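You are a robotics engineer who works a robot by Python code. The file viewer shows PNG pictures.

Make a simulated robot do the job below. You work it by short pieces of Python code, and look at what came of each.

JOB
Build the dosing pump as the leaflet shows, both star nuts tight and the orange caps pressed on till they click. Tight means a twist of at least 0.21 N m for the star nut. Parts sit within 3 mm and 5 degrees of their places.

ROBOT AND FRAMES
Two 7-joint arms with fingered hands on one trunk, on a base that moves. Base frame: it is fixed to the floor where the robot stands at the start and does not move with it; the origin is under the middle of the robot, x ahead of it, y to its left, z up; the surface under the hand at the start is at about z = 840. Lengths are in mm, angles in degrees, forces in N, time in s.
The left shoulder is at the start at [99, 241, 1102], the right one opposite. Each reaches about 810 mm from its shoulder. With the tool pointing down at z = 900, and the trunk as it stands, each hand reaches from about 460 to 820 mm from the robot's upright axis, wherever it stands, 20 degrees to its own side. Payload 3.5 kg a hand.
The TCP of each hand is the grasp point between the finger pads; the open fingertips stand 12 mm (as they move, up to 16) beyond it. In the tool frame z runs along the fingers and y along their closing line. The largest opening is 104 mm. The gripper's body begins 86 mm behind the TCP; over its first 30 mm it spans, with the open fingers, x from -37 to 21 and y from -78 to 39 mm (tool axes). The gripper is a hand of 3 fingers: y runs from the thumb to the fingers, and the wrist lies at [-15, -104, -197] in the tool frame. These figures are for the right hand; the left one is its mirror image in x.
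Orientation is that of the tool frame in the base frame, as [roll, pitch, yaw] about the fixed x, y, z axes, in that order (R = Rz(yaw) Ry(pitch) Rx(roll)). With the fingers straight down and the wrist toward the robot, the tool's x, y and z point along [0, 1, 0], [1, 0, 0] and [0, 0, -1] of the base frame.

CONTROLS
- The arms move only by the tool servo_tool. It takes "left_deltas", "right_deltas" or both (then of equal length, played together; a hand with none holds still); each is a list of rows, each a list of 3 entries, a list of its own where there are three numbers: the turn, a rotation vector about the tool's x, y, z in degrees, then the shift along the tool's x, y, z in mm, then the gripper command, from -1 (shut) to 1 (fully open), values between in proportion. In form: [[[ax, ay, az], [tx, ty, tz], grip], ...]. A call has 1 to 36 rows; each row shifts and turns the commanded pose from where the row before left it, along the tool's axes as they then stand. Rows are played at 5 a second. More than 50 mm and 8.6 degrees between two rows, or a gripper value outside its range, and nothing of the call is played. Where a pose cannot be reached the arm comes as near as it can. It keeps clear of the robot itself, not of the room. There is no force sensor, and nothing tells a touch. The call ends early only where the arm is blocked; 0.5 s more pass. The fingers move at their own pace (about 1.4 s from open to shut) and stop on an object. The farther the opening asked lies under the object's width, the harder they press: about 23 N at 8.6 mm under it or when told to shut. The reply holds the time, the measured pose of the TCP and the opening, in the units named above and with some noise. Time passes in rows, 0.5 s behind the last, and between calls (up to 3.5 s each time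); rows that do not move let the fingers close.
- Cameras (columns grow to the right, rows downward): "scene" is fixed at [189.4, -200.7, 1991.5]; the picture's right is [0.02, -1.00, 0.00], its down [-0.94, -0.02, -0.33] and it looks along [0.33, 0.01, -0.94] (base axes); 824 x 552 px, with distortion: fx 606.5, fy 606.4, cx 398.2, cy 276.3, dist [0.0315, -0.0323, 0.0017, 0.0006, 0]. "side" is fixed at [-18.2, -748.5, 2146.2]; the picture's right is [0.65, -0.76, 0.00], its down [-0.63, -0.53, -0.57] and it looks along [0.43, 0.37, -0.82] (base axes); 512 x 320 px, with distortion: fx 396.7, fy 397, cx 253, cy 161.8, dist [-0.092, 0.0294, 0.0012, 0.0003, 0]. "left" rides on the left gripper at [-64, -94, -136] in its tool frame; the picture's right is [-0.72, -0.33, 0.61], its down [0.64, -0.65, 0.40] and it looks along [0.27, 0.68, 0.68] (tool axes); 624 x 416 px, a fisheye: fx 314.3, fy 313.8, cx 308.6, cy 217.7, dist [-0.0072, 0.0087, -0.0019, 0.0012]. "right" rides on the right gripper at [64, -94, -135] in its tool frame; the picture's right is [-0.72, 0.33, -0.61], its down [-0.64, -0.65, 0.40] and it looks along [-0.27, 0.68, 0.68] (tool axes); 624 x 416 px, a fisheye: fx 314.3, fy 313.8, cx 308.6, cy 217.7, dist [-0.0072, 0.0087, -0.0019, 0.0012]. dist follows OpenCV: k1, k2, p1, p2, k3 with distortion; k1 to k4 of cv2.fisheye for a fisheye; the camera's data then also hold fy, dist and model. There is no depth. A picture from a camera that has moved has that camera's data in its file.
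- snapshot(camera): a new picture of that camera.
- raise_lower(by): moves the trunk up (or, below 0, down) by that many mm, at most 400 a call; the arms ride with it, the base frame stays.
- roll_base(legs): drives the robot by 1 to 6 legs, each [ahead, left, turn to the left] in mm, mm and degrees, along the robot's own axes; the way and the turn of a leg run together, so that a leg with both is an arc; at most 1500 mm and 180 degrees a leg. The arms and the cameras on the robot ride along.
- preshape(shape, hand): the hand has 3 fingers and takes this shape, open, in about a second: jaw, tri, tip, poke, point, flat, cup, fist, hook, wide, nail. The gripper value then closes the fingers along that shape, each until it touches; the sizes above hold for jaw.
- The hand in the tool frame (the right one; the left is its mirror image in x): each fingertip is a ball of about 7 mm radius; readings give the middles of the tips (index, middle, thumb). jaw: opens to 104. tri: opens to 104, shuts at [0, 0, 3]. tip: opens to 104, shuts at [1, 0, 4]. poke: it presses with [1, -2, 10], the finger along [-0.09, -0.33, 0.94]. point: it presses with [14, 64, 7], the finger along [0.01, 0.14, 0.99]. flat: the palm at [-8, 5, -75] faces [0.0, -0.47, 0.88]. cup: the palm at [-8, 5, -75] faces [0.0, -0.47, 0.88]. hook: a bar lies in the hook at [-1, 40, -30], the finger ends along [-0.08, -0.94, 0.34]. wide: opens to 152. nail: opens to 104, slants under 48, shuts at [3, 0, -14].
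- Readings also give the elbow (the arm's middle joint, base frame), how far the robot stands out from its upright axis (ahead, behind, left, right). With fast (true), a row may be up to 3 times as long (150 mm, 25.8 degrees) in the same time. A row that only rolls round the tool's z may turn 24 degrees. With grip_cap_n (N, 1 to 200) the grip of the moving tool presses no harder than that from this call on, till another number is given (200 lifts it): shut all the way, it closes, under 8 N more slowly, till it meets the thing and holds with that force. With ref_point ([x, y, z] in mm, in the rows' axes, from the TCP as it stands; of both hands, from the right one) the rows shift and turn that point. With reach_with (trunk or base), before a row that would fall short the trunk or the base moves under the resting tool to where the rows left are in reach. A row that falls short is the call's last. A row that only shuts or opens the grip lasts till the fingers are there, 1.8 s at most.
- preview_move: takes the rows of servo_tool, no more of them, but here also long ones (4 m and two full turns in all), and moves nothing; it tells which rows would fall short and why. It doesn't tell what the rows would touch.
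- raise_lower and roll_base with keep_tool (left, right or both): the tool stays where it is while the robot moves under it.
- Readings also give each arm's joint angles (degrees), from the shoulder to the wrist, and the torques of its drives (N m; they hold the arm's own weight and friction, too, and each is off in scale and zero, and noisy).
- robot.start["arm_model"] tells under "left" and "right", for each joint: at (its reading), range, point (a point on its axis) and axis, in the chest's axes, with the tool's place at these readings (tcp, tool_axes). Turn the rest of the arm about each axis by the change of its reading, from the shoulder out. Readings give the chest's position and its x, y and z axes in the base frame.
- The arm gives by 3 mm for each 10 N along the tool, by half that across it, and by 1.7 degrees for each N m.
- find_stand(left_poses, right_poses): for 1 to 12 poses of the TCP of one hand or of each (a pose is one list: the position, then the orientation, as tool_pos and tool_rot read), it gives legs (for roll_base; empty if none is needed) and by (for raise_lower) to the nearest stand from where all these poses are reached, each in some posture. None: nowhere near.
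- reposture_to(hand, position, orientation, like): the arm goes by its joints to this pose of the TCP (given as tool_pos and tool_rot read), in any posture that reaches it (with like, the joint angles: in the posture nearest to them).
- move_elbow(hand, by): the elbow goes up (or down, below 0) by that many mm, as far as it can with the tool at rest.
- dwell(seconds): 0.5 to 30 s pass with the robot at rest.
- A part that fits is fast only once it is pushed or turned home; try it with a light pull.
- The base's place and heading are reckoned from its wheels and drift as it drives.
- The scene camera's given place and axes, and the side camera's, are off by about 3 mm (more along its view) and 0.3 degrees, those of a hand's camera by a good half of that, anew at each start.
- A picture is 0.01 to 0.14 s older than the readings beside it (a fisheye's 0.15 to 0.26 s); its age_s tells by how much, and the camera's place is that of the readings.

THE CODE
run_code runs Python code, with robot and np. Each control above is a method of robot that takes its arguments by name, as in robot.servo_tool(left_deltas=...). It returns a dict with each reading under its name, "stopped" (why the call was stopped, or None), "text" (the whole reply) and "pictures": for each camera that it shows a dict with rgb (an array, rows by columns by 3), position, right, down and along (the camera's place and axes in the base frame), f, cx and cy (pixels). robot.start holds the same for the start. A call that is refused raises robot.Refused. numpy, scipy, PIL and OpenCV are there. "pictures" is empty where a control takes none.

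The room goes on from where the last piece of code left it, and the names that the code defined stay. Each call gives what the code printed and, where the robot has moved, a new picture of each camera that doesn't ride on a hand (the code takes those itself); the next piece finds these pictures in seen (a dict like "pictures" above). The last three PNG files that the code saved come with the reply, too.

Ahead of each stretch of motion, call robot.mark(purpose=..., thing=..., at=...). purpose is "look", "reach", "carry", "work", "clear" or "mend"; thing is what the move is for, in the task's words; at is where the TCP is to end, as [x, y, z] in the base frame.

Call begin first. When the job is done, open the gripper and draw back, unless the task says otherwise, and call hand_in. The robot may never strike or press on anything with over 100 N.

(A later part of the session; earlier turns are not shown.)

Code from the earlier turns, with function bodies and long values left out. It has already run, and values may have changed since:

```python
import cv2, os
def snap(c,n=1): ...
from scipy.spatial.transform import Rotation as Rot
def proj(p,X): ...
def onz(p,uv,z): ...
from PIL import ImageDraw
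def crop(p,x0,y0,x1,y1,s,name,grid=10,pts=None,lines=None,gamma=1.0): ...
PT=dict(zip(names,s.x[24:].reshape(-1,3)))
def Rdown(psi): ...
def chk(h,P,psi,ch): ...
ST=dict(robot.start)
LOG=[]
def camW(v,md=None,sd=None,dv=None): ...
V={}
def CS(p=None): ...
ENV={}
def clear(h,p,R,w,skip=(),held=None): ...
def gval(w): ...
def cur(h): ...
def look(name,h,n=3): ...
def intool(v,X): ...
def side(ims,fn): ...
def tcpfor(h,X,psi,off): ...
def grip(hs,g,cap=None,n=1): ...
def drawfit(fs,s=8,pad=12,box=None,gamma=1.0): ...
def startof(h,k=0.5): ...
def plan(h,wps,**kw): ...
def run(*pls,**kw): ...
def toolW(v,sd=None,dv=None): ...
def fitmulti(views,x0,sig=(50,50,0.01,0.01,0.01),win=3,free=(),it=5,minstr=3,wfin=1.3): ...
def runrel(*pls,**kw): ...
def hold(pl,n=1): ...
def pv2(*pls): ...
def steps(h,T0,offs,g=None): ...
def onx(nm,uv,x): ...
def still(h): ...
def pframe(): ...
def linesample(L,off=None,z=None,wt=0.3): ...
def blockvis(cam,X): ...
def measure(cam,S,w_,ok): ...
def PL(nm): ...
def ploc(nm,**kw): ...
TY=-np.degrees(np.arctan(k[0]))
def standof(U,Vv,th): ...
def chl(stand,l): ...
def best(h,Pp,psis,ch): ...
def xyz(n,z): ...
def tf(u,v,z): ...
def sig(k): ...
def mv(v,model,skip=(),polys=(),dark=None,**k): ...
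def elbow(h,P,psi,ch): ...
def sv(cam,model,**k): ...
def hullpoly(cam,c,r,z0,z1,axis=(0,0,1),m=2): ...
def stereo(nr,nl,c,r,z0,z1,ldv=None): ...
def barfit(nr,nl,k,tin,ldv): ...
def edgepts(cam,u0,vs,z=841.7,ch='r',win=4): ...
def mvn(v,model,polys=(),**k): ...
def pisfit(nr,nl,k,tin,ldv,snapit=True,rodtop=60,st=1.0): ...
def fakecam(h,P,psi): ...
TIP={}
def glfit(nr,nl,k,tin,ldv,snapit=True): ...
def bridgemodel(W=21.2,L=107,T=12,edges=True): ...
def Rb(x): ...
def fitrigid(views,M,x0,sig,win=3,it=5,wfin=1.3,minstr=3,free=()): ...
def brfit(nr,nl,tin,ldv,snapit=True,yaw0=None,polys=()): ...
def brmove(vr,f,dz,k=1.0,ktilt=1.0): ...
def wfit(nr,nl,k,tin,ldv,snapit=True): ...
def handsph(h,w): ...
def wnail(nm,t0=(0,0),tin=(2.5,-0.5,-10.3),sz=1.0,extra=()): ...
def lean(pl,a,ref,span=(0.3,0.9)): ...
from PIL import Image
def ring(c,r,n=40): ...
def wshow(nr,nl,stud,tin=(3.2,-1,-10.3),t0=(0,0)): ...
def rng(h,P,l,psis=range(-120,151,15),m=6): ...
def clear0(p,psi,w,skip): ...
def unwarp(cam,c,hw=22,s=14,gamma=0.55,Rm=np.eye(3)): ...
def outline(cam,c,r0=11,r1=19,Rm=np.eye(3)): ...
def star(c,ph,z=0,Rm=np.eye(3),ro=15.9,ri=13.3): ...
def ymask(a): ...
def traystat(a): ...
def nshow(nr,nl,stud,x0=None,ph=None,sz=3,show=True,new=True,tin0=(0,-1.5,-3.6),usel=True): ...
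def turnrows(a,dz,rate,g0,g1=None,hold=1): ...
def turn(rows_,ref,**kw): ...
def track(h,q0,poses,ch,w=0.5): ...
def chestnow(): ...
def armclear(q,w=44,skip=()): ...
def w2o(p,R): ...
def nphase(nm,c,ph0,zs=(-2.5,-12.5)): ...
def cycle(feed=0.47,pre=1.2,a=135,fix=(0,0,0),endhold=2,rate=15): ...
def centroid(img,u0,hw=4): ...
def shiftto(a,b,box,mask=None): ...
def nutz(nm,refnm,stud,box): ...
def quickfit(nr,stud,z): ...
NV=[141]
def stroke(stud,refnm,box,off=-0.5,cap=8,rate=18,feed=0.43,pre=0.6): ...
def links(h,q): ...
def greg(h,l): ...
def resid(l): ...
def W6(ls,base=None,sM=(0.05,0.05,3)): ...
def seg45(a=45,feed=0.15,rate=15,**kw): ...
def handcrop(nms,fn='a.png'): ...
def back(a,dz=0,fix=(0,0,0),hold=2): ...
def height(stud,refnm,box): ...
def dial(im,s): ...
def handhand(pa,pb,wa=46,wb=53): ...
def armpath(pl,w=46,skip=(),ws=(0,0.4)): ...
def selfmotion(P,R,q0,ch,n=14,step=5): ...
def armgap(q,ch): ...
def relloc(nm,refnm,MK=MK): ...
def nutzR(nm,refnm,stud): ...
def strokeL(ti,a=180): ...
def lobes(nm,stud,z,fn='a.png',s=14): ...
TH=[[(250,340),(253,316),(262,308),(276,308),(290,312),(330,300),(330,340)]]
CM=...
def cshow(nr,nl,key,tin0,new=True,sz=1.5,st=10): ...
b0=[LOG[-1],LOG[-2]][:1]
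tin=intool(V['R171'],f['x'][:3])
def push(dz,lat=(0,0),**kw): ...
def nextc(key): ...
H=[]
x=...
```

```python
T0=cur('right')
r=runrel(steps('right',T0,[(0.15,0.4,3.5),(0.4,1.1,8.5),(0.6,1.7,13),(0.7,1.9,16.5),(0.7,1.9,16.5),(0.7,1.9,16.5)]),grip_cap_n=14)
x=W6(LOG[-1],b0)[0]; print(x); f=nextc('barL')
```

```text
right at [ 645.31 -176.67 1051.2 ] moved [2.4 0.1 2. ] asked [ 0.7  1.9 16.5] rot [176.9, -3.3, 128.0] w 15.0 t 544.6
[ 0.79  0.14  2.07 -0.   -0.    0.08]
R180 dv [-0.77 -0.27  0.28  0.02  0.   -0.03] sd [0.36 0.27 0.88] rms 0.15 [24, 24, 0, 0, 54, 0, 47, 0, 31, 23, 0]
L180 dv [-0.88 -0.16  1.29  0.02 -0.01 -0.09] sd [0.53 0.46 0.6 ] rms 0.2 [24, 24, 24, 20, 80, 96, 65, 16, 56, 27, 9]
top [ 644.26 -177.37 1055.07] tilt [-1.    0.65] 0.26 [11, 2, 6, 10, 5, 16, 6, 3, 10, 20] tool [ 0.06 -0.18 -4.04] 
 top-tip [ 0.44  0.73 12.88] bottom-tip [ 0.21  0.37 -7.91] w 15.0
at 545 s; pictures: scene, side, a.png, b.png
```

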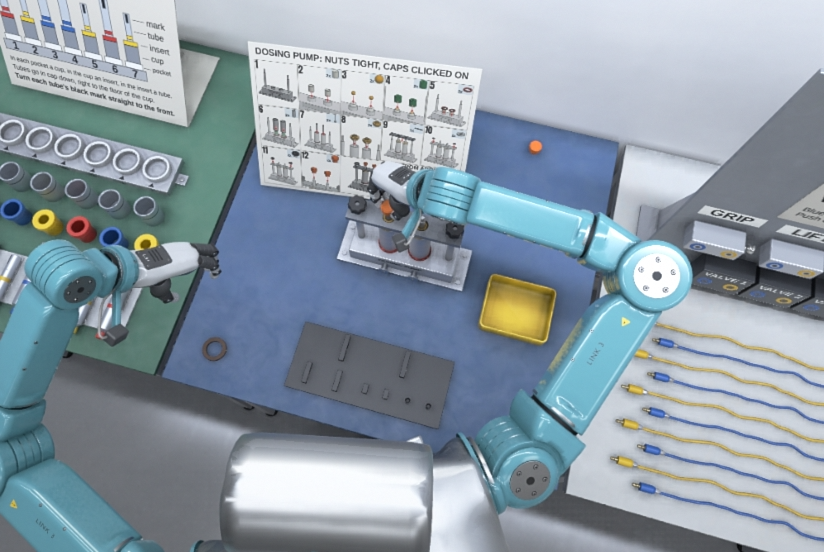

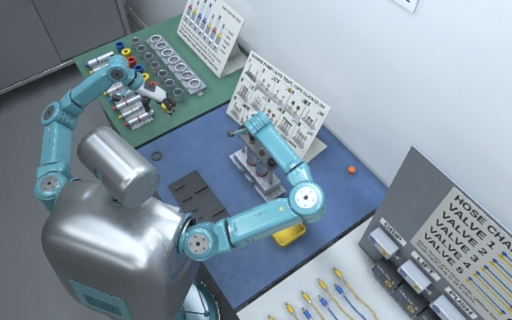

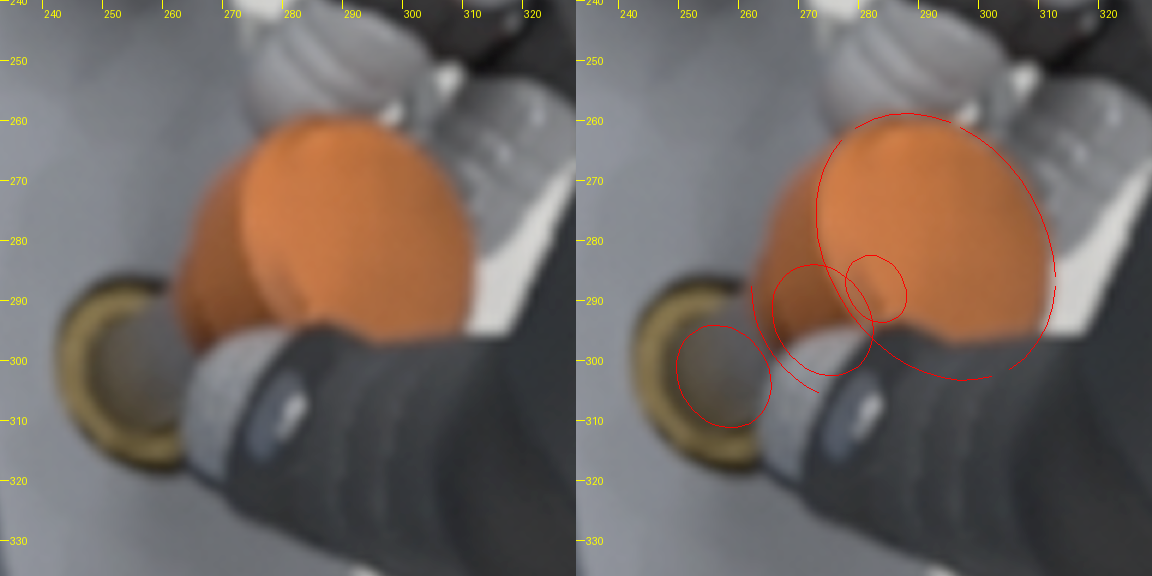

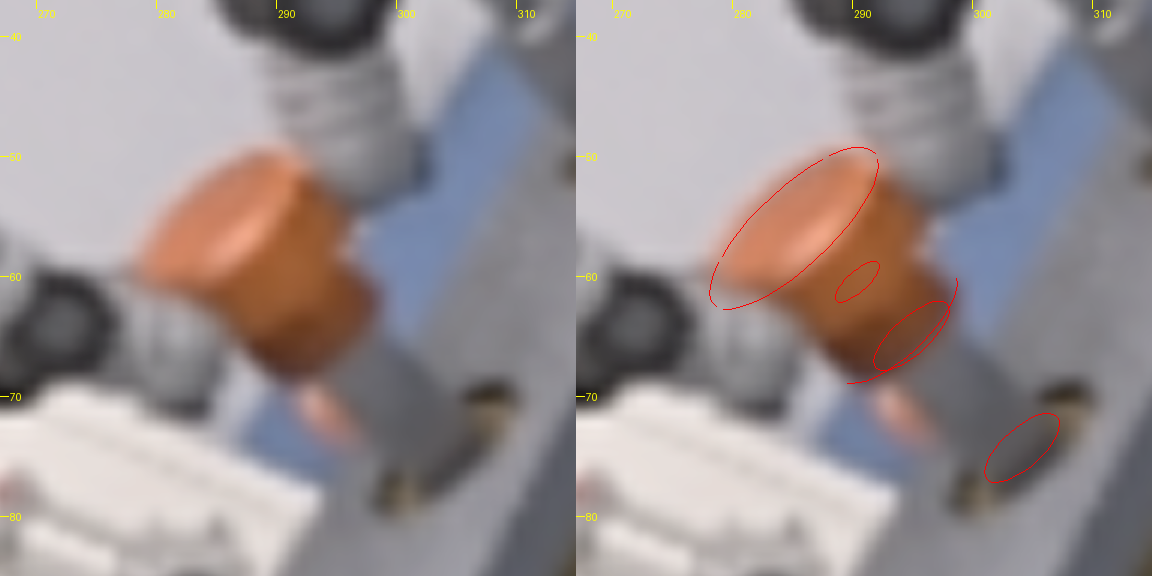

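```python
T0=cur('right')
r=runrel(steps('right',T0,[(-0.2,-0.1,2),(-0.4,-0.2,4.5),(-0.4,-0.2,4.5),(-0.4,-0.2,4.5)]))
x=W6(LOG[-1],b0)[0]; print(x); f=nextc('barL')
side([crop(camW(V['L%d'%k]),272,42,312,82,9,None,gamma=0.8) for k in (172,173,180,181)],'c.png')
```

```text
right at [ 642.81 -176.87 1052.8 ] moved [-2.5 -0.2  1.6] asked [-0.4 -0.2  4.5] rot [177.0, -3.4, 127.9] w 15.3 t 545.5
[-0.11 -0.54 -1.47  0.01 -0.    0.06]
R181 dv [ 1.14 -0.4  -0.07 -0.01 -0.01 -0.  ] sd [0.36 0.27 0.87] rms 0.15 [24, 24, 0, 0, 49, 0, 47, 0, 31, 23, 0]
L181 dv [-0.94 -0.05  1.53  0.02 -0.02 -0.1 ] sd [0.53 0.45 0.59] rms 0.15 [24, 24, 24, 23, 75, 95, 65, 16, 56, 27, 9]
top [ 643.38 -177.83 1056.47] tilt [-0.85  0.88] 0.25 [12, 2, 6, 10, 5, 15, 6, 4, 10, 20] tool [ 0.26 -0.25 -3.84] 
 top-tip [-0.43  0.27 14.28] bottom-tip [-0.75 -0.04 -6.52] w 15.3
at 546 s; pictures: scene, side, a.png, b.png, c.png
```

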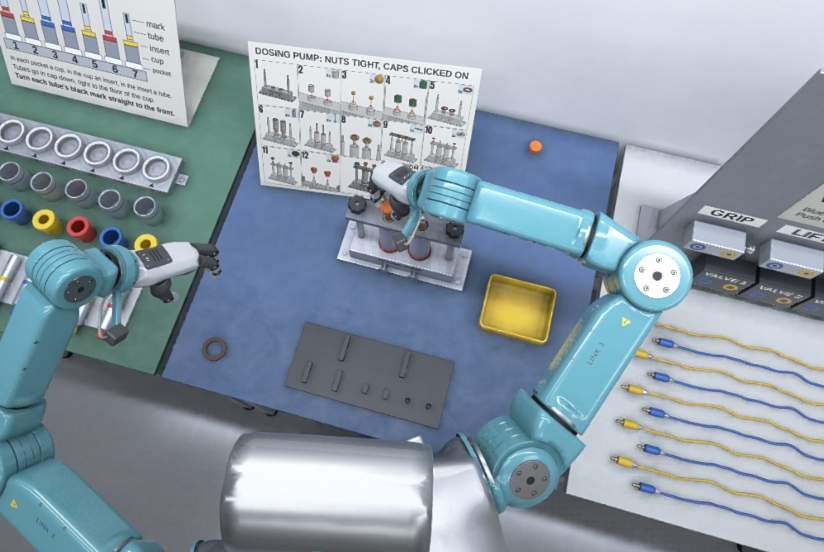

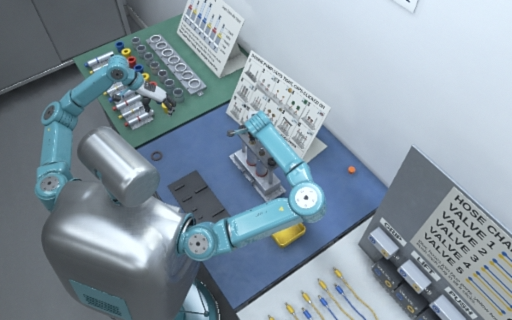

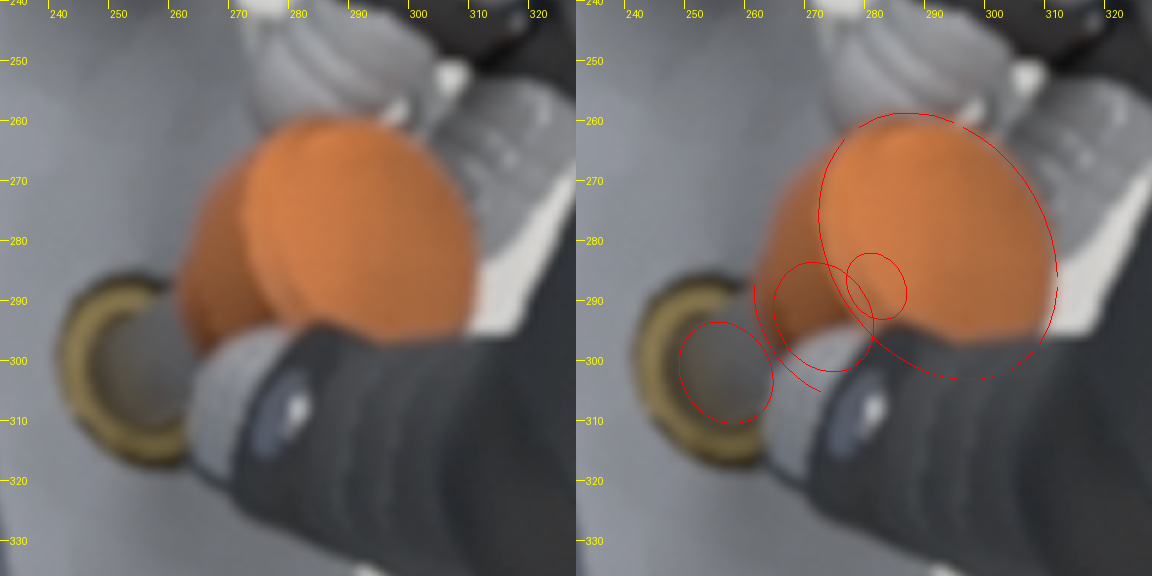

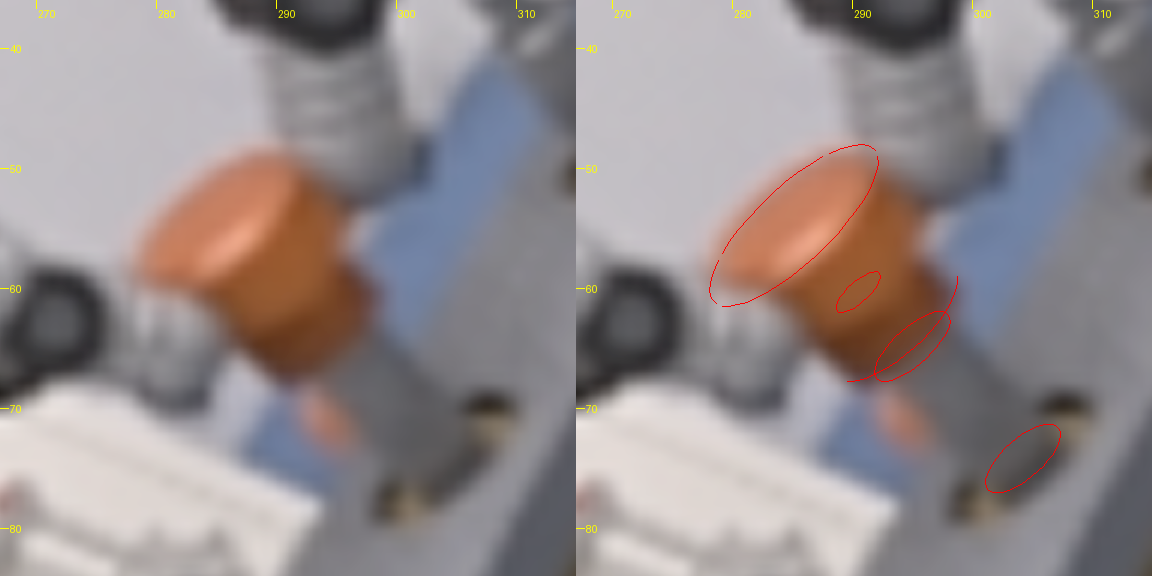

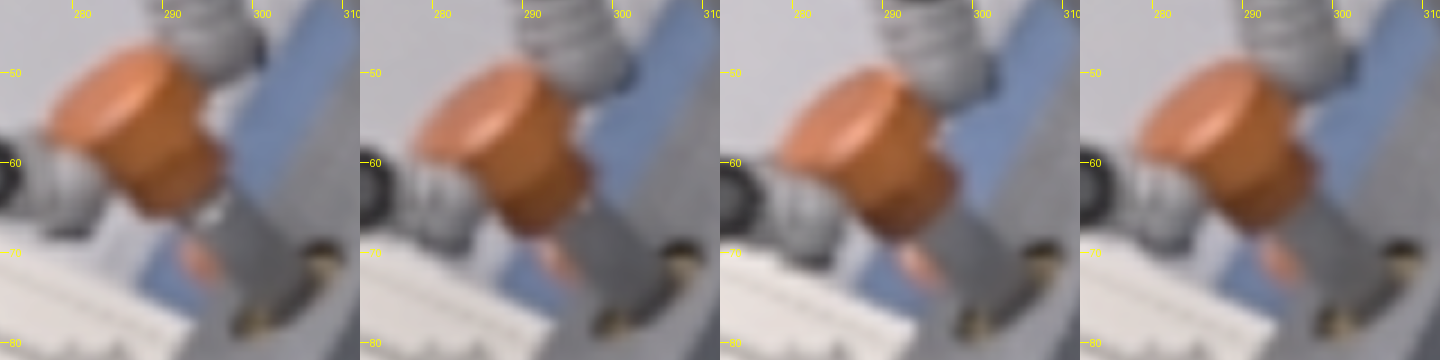

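```python
T0=cur('right')
r=runrel(steps('right',T0,[(0.1,0,1.8),(0.2,0,3.5),(0.2,0,3.5),(0.2,0,3.5)]))
x=W6(LOG[-1],b0)[0]; print(x); f=nextc('barL')
side([crop(camW(V['L%d'%k]),272,42,312,82,12,None,gamma=0.8) for k in (172,182)],'c.png')
```

```text
right at [ 644.8  -175.67 1058.  ] moved [2.  1.2 5.2] asked [0.2 0.  3.5] rot [177.0, -3.4, 127.9] w 15.3 t 546.4
[ 0.2  -0.38 -1.25  0.    0.01  0.02]
R182 dv [ 0.11 -0.3  -0.25  0.   -0.01 -0.02] sd [0.36 0.27 0.9 ] rms 0.2 [24, 24, 0, 0, 50, 0, 47, 0, 31, 23, 0]
L182 dv [-0.96 -0.08  1.6   0.02 -0.02 -0.09] sd [0.53 0.45 0.6 ] rms 0.2 [24, 24, 24, 24, 77, 95, 65, 17, 56, 27, 9]
top [ 645.12 -176.93 1060.77] tilt [0.2 1.1] 0.24 [12, 2, 5, 10, 5, 14, 6, 3, 10, 20] tool [ 0.05  0.19 -3.14] 
 top-tip [ 1.31  1.17 18.58] bottom-tip [ 0.91  1.24 -2.22] w 15.3
at 546 s; pictures: scene, side, a.png, b.png, c.png
```

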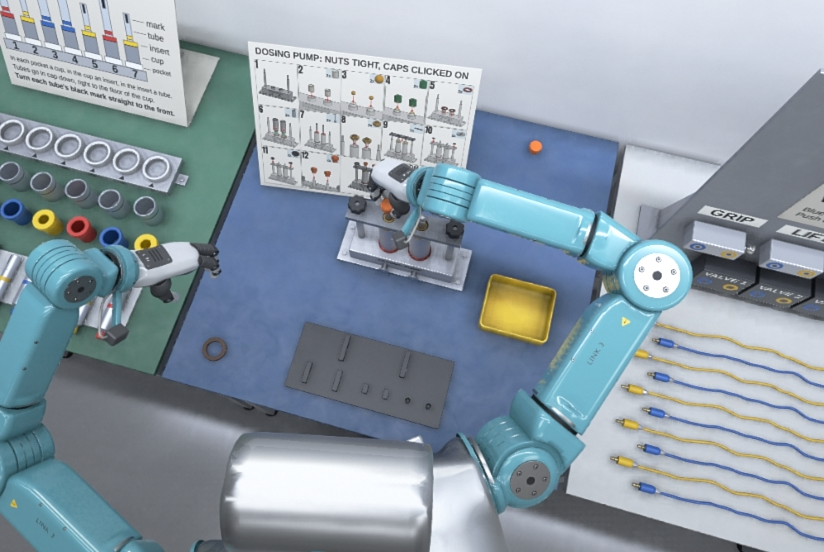

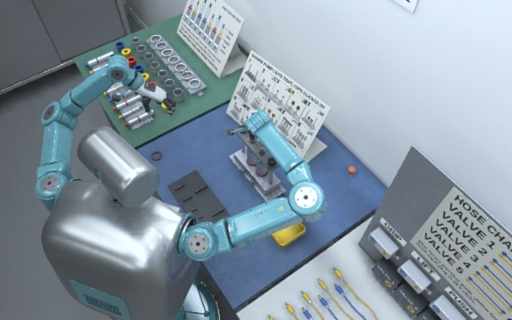

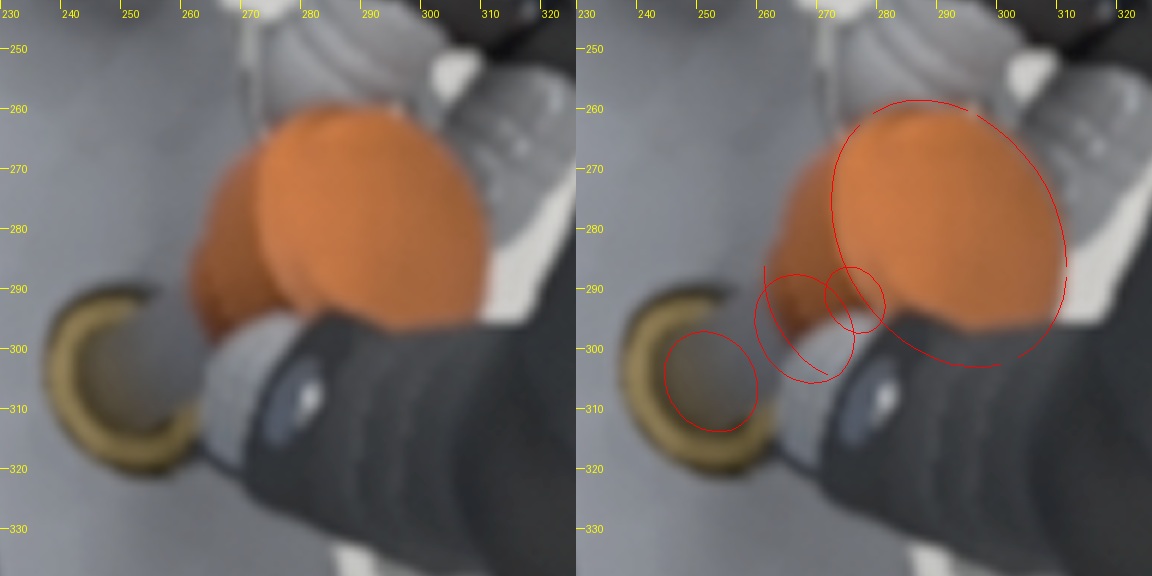

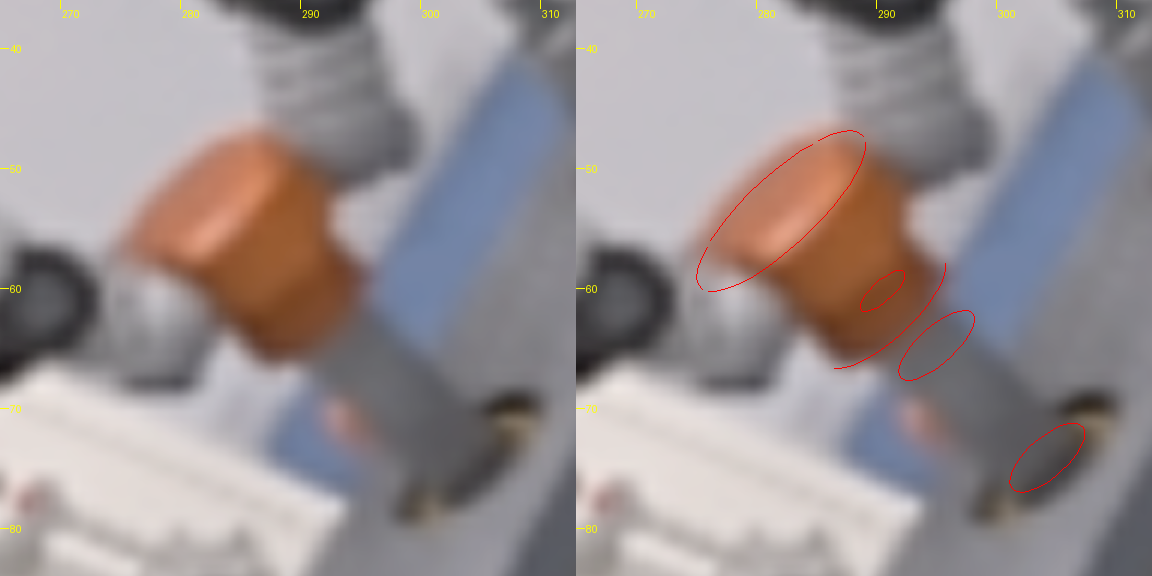

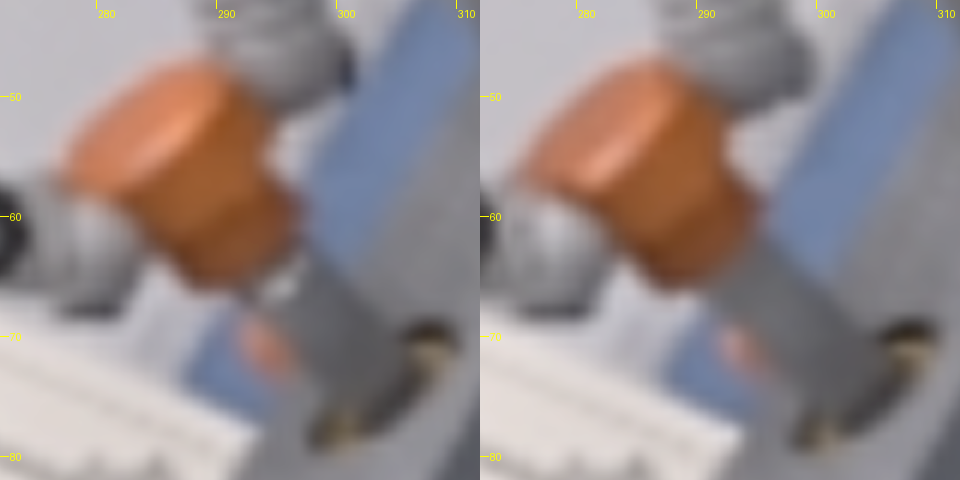

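```python
def sideview(nm,c,z0=1008,z1=1068,hw=18,s=10,gamma=0.8,cam=None):
    cam=camW(V[nm]) if cam is None else cam; d=np.array(c[:2])-cam['position'][:2]; d/=np.linalg.norm(d); a=np.array([d[1],-d[0],0])
    U,Z=np.meshgrid(np.linspace(-hw,hw,2*hw*s),np.linspace(z1,z0,(z1-z0)*s)); P=np.r_[c[:2],0]+U.ravel()[:,None]*a+Z.ravel()[:,None]*np.array([0,0,1.])
    u=proj(cam,P).astype(np.float32); im=cv2.remap(cam['rgb'],u[:,0].reshape(U.shape),u[:,1].reshape(U.shape),cv2.INTER_LANCZOS4)
    im=Image.fromarray((255*(im/255.)**gamma).astype(np.uint8)); dr=ImageDraw.Draw(im)
    for z in range(z0+2,z1,2):
        y=(z1-z)*s; dr.line([(0,y),(10 if z%10 else 20,y)],fill=(255,255,0)); dr.line([(2*hw*s-8,y),(2*hw*s,y)],fill=(255,255,0))
        if z%10==0: dr.text((22,y-5),str(z),fill=(255,255,0))
    dr.text((hw*s-10,2),nm,fill=(255,0,0))
    return im
side([sideview(n,TIP['barL']) for n in ('L166','L172','L173','L180')],'a.png')
side([sideview(n,TIP['barL']) for n in ('L137','R113','R131','R156')],'b.png')
```

```text
at 546 s; pictures: a.png, b.png
```

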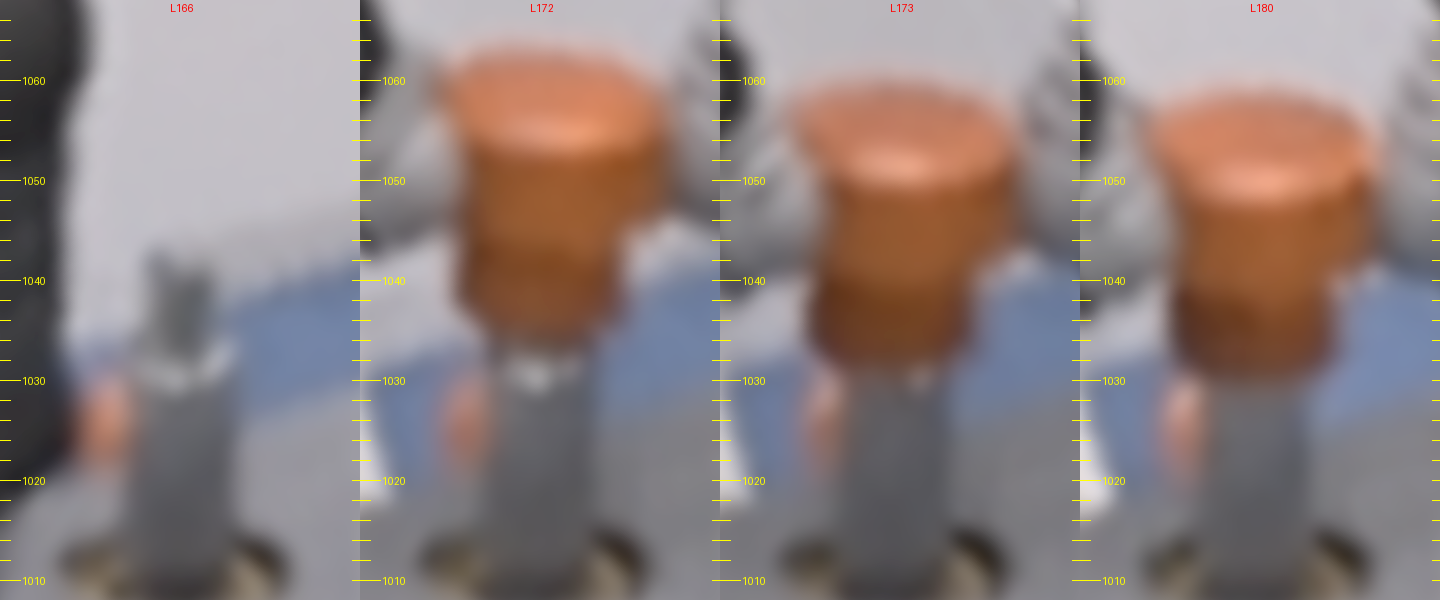

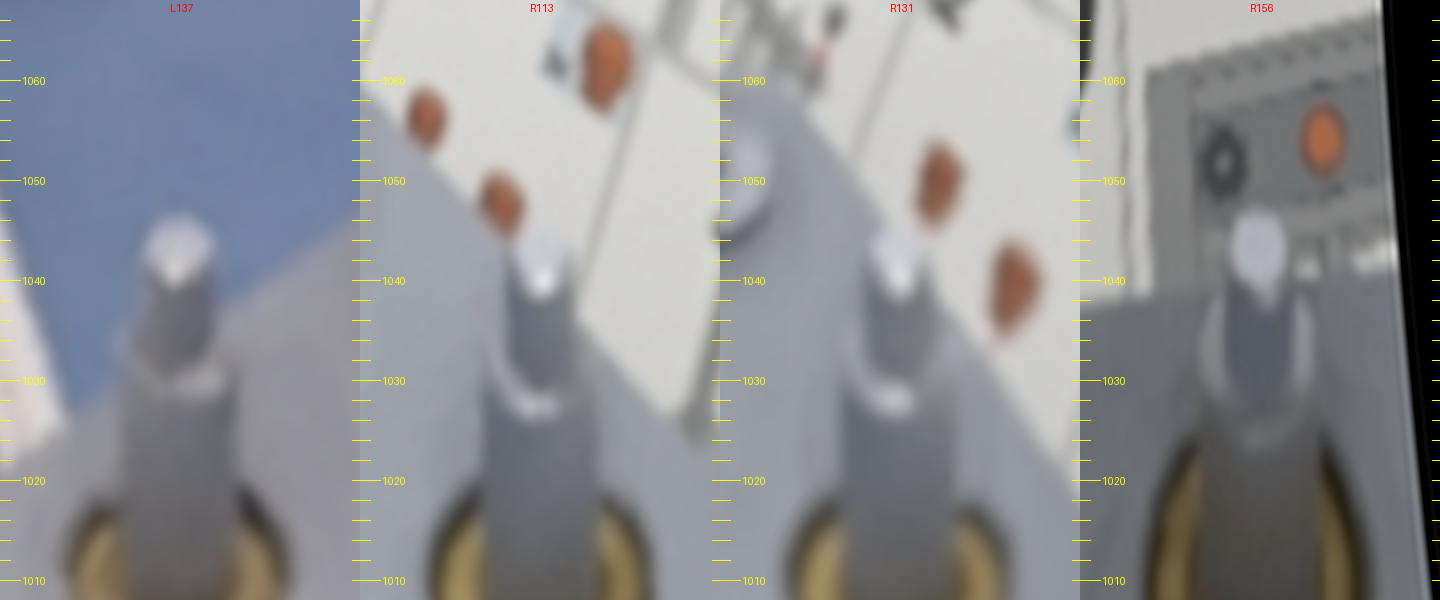

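```python
T0=cur('right')
r=runrel(steps('right',T0,[(-0.4,-0.5,-2.5),(-0.8,-0.9,-5.5),(-0.8,-0.9,-8),(-0.8,-0.9,-8),(-0.8,-0.9,-8)]))
print(W6(LOG[-1],b0)[0])
robot.mark(purpose='clear',thing='left orange cap',at=[float(TIP['barL'][0]),float(TIP['barL'][1]),1085.0])
r=grip(['right'],gval(40)); f=nextc('barL')
ENV['capLon']=('c',np.array(TIP['barL'][:2]),13,1032,1056)
for psi in (-40,-30,-20,-10,0):
    xy=tcpfor('right',PT['capR'],psi,(0,-1.5))
    print(psi,clear('right',np.r_[xy,860.5],Rdown(psi),40,skip=('capR','table'))[:3],chk('right',np.r_[xy,860.5],psi,chestnow()))
```

```text
right at [ 644.8  -176.17 1051.4 ] moved [ 0.  -0.5 -6.6] asked [-0.8 -0.9 -8. ] rot [176.9, -3.4, 127.9] w 15.4 t 547.9
[-0.3  -0.6   2.78  0.    0.    0.06]
right w 40.1 [[8.8, 27.7, 4.3], [-8.8, 26.8, 3.8], [0.2, -27.7, 2.7]] [ 643.81 -176.67 1049.6 ] [176.9, -3.4, 128.0] t 549.2
R183 dv [ 0.07 -0.91 -0.59  0.   -0.01 -0.02] sd [0.38 0.27 0.88] rms 0.2 [24, 24, 0, 0, 52, 0, 47, 0, 31, 23, 0]
L183 dv [-0.73 -0.42  0.71  0.03 -0.01 -0.09] sd [0.53 0.45 0.59] rms 0.2 [24, 24, 24, 22, 79, 95, 65, 16, 56, 27, 9]
top [ 643.78 -177.65 1055.57] tilt [-1.08  0.76] 0.21 [14, 3, 6, 10, 5, 15, 6, 6, 10, 18] tool [ 0.52  0.06 -6.23] 
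 top-tip [-0.03  0.45 13.38] bottom-tip [-0.31  0.06 -7.41] w 40.1
-40 [(13.6, 'leaflet', 37), (15.9, 'wall', 5), (30.1, 'leafback', 37)] (27, 4)
-30 [(10.8, 'wall', 15), (17.5, 'leaflet', 37), (36.6, 'leafback', 37)] (33, 4)
-20 [(6.8, 'wall', 15), (30.5, 'leaflet', 37), (46.4, 'leafback', 37)] (35, 4)
-10 [(4.5, 'wall', 15), (47.8, 'leaflet', 37), (60.7, 'leafback', 37)] (34, 4)
0 [(3.8, 'wall', 15), (67.7, 'leaflet', 37), (78.6, 'leafback', 37)] (29, 4)
at 549 s; pictures: scene, side, a.png, b.png
```

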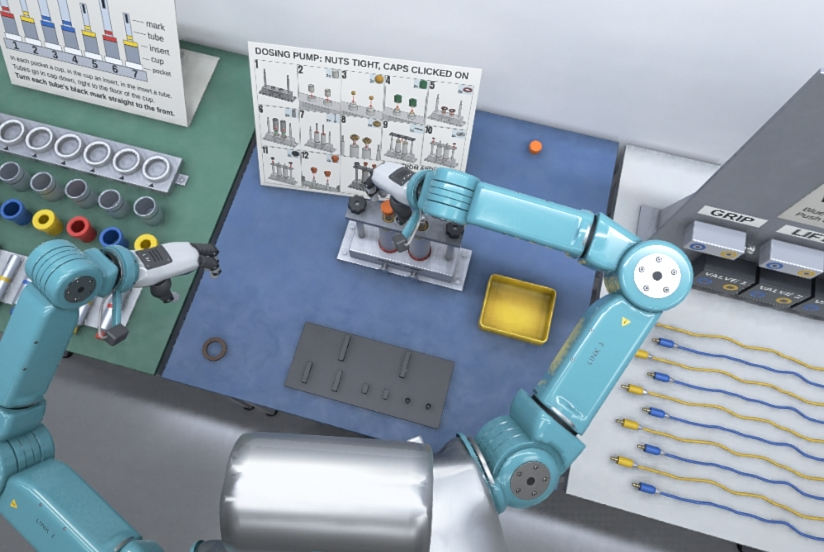

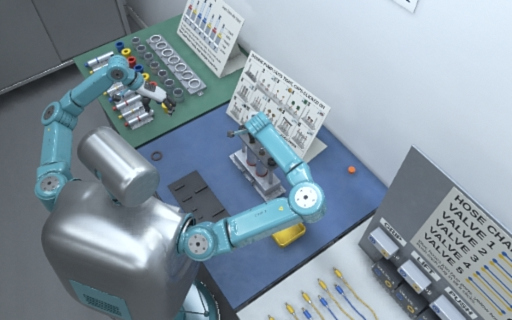

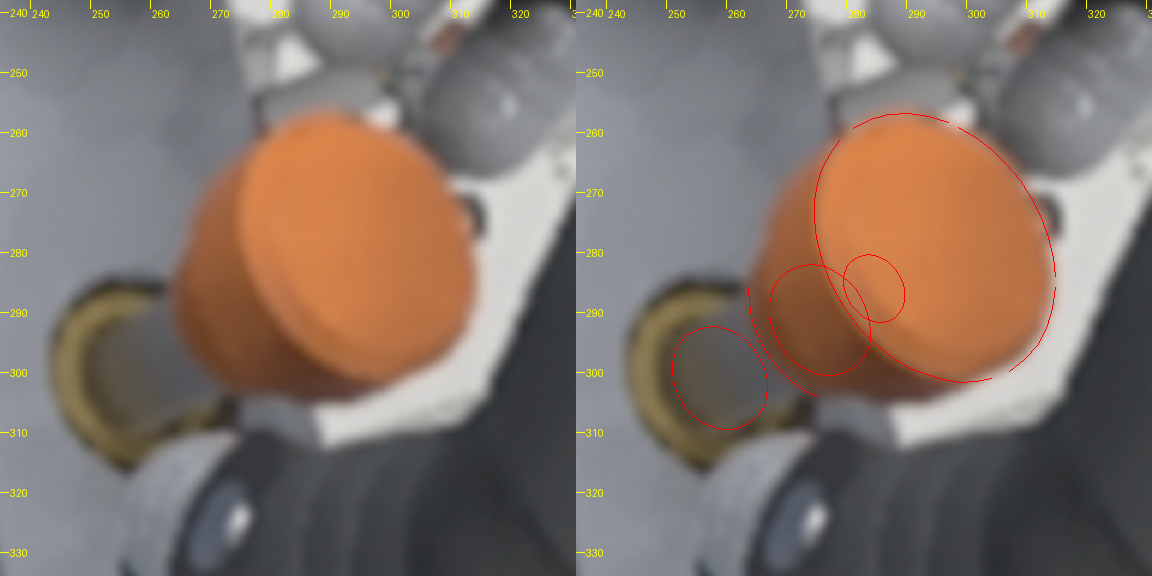

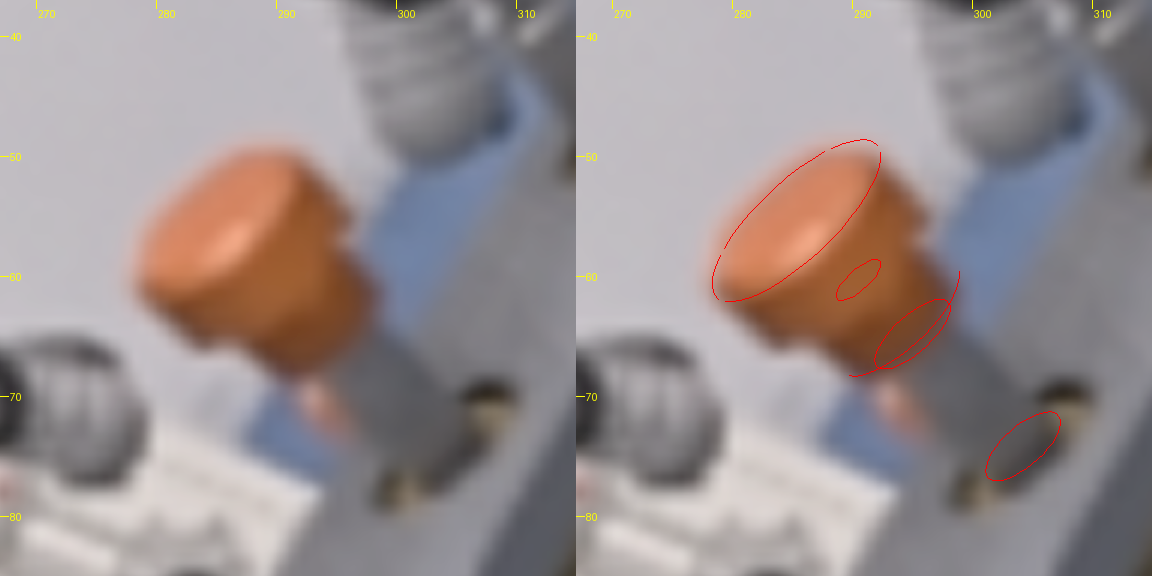

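```python
def checkT(pl,w,skip=(),held=None):
    best={}
    P=[pl['start']]+pl['poses']
    for i in range(len(P)-1):
        for t in (0.5,1):
            p_=P[i][0]*(1-t)+P[i+1][0]*t; R_=P[i+1][1] if t==1 else P[i][1]@Rot.from_rotvec(t*Rot.from_matrix(P[i][1].T@P[i+1][1]).as_rotvec()).as_matrix()
            for d,n,j in clear(pl['h'],p_,R_,w,skip,held)[:3]:
                if n not in best or d<best[n][0]: best[n]=(d,n,i+t,j)
    out=sorted(best.values())[:5]; print(out); return out[0][0]
p,R=startof('right'); psi=-24
xy=tcpfor('right',PT['capR'],psi,(0,-1.5))
pl=plan('right',[(p[0],p[1],1076,38),(p[0]+2,p[1]-30,1092,34),(700,-400,1060,2),(820,-480,960,-20),(xy[0]-6,xy[1]+1,905,psi),(xy[0],xy[1],884,psi)],slow=(20,10),g=gval(38),gspan=(0.4,0.8))
for a in (4,-4):
    q=lean(pl,(a,0,0),np.array([0,-1.5,22.])); print(a,q['poses'][-1][1][:,2]); checkT(q,40,skip=('capLon','rodL'))
armpath(pl)
cam=camW(V['L183']); pt,Rt=toolW(V['R183']); S=handsph('right',40)[:30]; X=S[:,:3]@Rt.T+pt; L=[]
for x_,r_ in zip(X,S[:,3]):
    d=x_-cam['position']; d/=np.linalg.norm(d); a=np.cross(d,[0,0,1]); a/=np.linalg.norm(a); b=np.cross(d,a); th=np.linspace(0,2*np.pi,24)[:,None]; L.append(proj(cam,x_+r_*(a*np.cos(th)+b*np.sin(th))))
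side([crop(cam,205,0,320,100,6,None,gamma=0.8),crop(cam,205,0,320,100,6,None,lines=L,gamma=0.8)],'a.png'); print(ENV['wall'])
```

```text
4 [-0.06  0.03 -1.  ]
[(4.2, 'wall', 21, 15), (15.8, 'capR', 21, 20), (16.6, 'nutLon', 0.5, 0), (28.4, 'leaflet', 21, 37), (29.0, 'pLst', 0.5, 0)]
-4 [ 0.06 -0.03 -1.  ]
[(12.5, 'wall', 21, 15), (14.3, 'capR', 21, 20), (16.6, 'nutLon', 0.5, 0), (23.8, 'leaflet', 21, 37), (29.0, 'pLst', 0.5, 0)]
  w 0 arm clearance (94, 'leaflet') last q [ 106.   49. -122.   40.   87.  -47.   47.] maxerr 0.0 min margin 22 q2 max 81
  w 0.4 arm clearance (94, 'leaflet') last q [ 92.  51. -83.  40.  62. -57.  43.] maxerr 0.0 min margin 30 q2 max 81
('b', array([1061.45, -273.04, 1300.  ]), array([[ 0.97,  0.25,  0.  ],
       [-0.25,  0.97, -0.  ],
       [-0.  ,  0.  ,  1.  ]]), array([  50., 1500.,  600.]))
at 549 s; pictures: a.png
```

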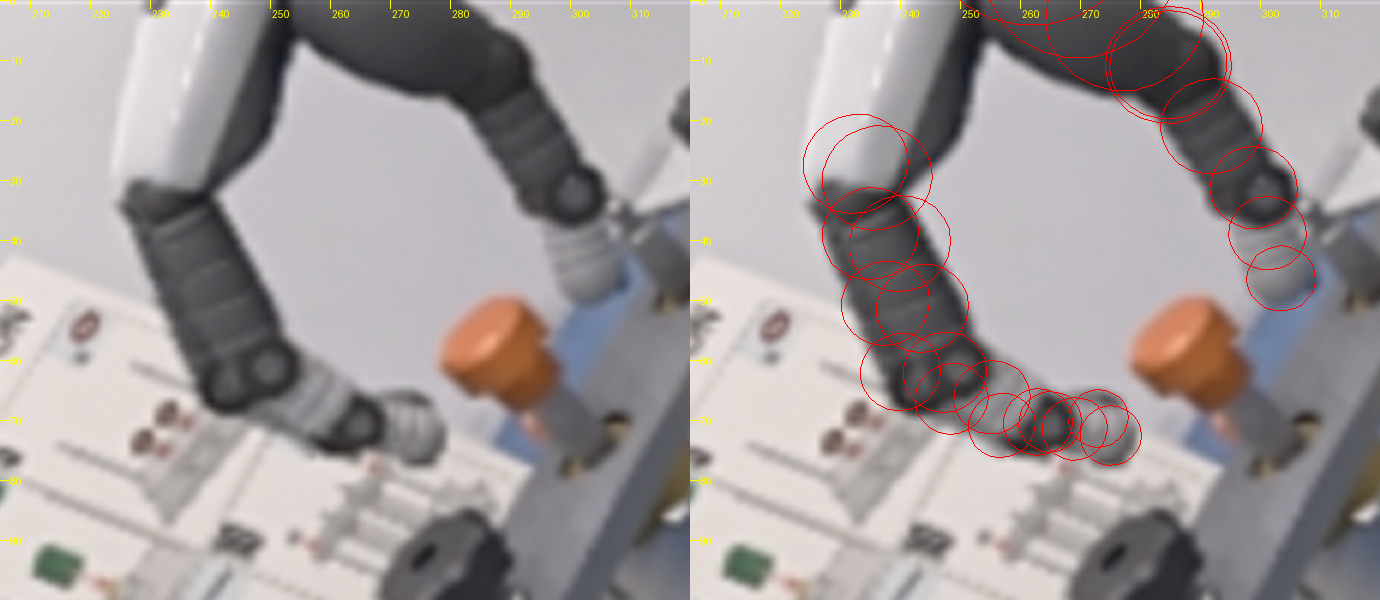

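```python
def mk(wp):
    pl=plan('right',[(p[0],p[1],1076,38)]+wp+[(xy[0]-6,xy[1]+1,905,psi),(xy[0],xy[1],884,psi)],slow=(20,10),g=gval(38),gspan=(0.4,0.8))
    return lean(pl,(-4,0,0),np.array([0,-1.5,22.]))
for wp in ([(p[0]+8,p[1]-22,1092,28),(715,-310,1090,-12),(815,-455,985,-24)],[(p[0]+8,p[1]-22,1092,28),(730,-300,1095,-18),(820,-450,1000,-24)]):
    q=mk(wp); print(len(q['poses'])); checkT(q,40,skip=('capLon','rodL')); armpath(q); print(pv2(hold(q,2)))
    checkT(dict(q,start=q['poses'][1],poses=q['poses'][2:]),40)
```

```text
22
[(12.5, 'wall', 22, 15), (14.3, 'capR', 22, 20), (16.5, 'nutLon', 0.5, 0), (23.8, 'leaflet', 22, 37), (29.0, 'pLst', 0.5, 0)]
  w 0 arm clearance (94, 'leaflet') last q [ 110.   52. -126.   49.   78.  -44.   58.] maxerr 0.0 min margin 20 q2 max 66
  w 0.4 arm clearance (94, 'leaflet') last q [ 91.  55. -85.  49.  56. -55.  52.] maxerr 0.0 min margin 25 q2 max 69
['every row is in reach']
True
[(12.5, 'wall', 20, 15), (14.3, 'capR', 20, 20), (18.4, 'capLon', 0.5, 20), (23.8, 'leaflet', 20, 37), (32.3, 'rodL', 0.5, 20)]
23
[(12.5, 'wall', 23, 15), (14.3, 'capR', 23, 20), (16.5, 'nutLon', 0.5, 0), (23.8, 'leaflet', 23, 37), (28.9, 'pLst', 0.5, 0)]
  w 0 arm clearance (94, 'leaflet') last q [ 110.   52. -126.   49.   78.  -44.   58.] maxerr 0.0 min margin 20 q2 max 64
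  w 0.4 arm clearance (94, 'leaflet') last q [ 91.  55. -85.  49.  56. -55.  52.] maxerr 0.0 min margin 24 q2 max 67
['every row is in reach']
True
[(12.5, 'wall', 21, 15), (14.3, 'capR', 21, 20), (18.1, 'capLon', 0.5, 20), (23.8, 'leaflet', 21, 37), (32.1, 'rodL', 0.5, 20)]
at 549 s; pictures: scene, side
```

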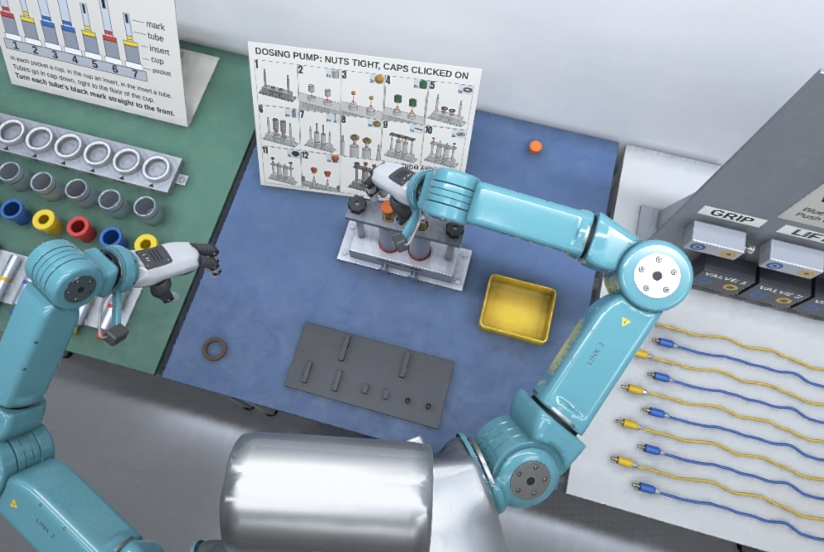

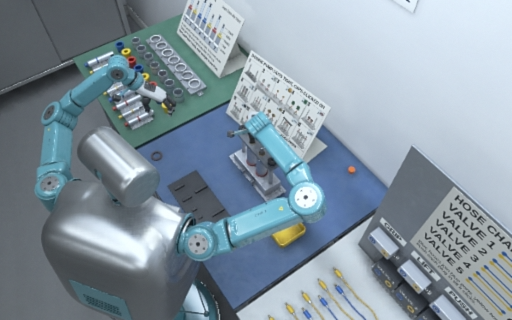

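```python
cs=CS(snap('scene',3)); U_=np.array([np.cos(np.radians(TY)),np.sin(np.radians(TY))])
g=cs['rgb'].astype(float); us=[]
for x in (500,530,560,590,610):
    col=g[90:160,x,2]-g[90:160,x,0]; y=90+np.argmax(col>30); X=onz(cs,np.array([[x,y-0.5]]),841.7); us.append(round(float(np.ravel(X)[:2]@U_),1))
print('table back edge u',us)
q=hold(mk([(p[0]+8,p[1]-22,1092,28),(715,-310,1090,-12),(815,-455,985,-24)]),2)
if min(us)>1041:
    robot.mark(purpose='reach',thing='right orange cap',at=[float(xy[0]),float(xy[1]),861.5])
    r=run(q); print(ST['right_joint angles'])
    vr=look('R184','right')
    f=fitmulti([mvn(vr,CM,polys=TH)],np.r_[PT['capR'][:2],862.5,0,0],sig=(6,6,0.01,0.01,0.01),win=5,it=7)
    print(f['x'],f['rms'],f['n'],intool(vr,f['x'][:3]))
    drawfit(f['per'][0],s=7,pad=22).save('a.png')
    Image.fromarray(camW(vr)['rgb']).resize((1248,832),Image.BICUBIC).save('b.png')
```

```text
table back edge u [1046.7, 1046.6, 1046.4, 1046.3, 1047.8]
right at [ 885.42 -483.82  885.3 ] err [ 1.3  -0.85  1.25] rot [175.8, -0.2, 65.9] w 37.7 t 554.1
[106.6, 53.3, -118.8, 48.6, 74.3, -45.6, 56.9]
[ 885.93 -482.41  862.5     0.      0.  ] 0.1 [14, 3, 6, 10, 10] [ 0.66 -2.01 23.31]
at 554 s; pictures: scene, side, a.png, b.png
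```

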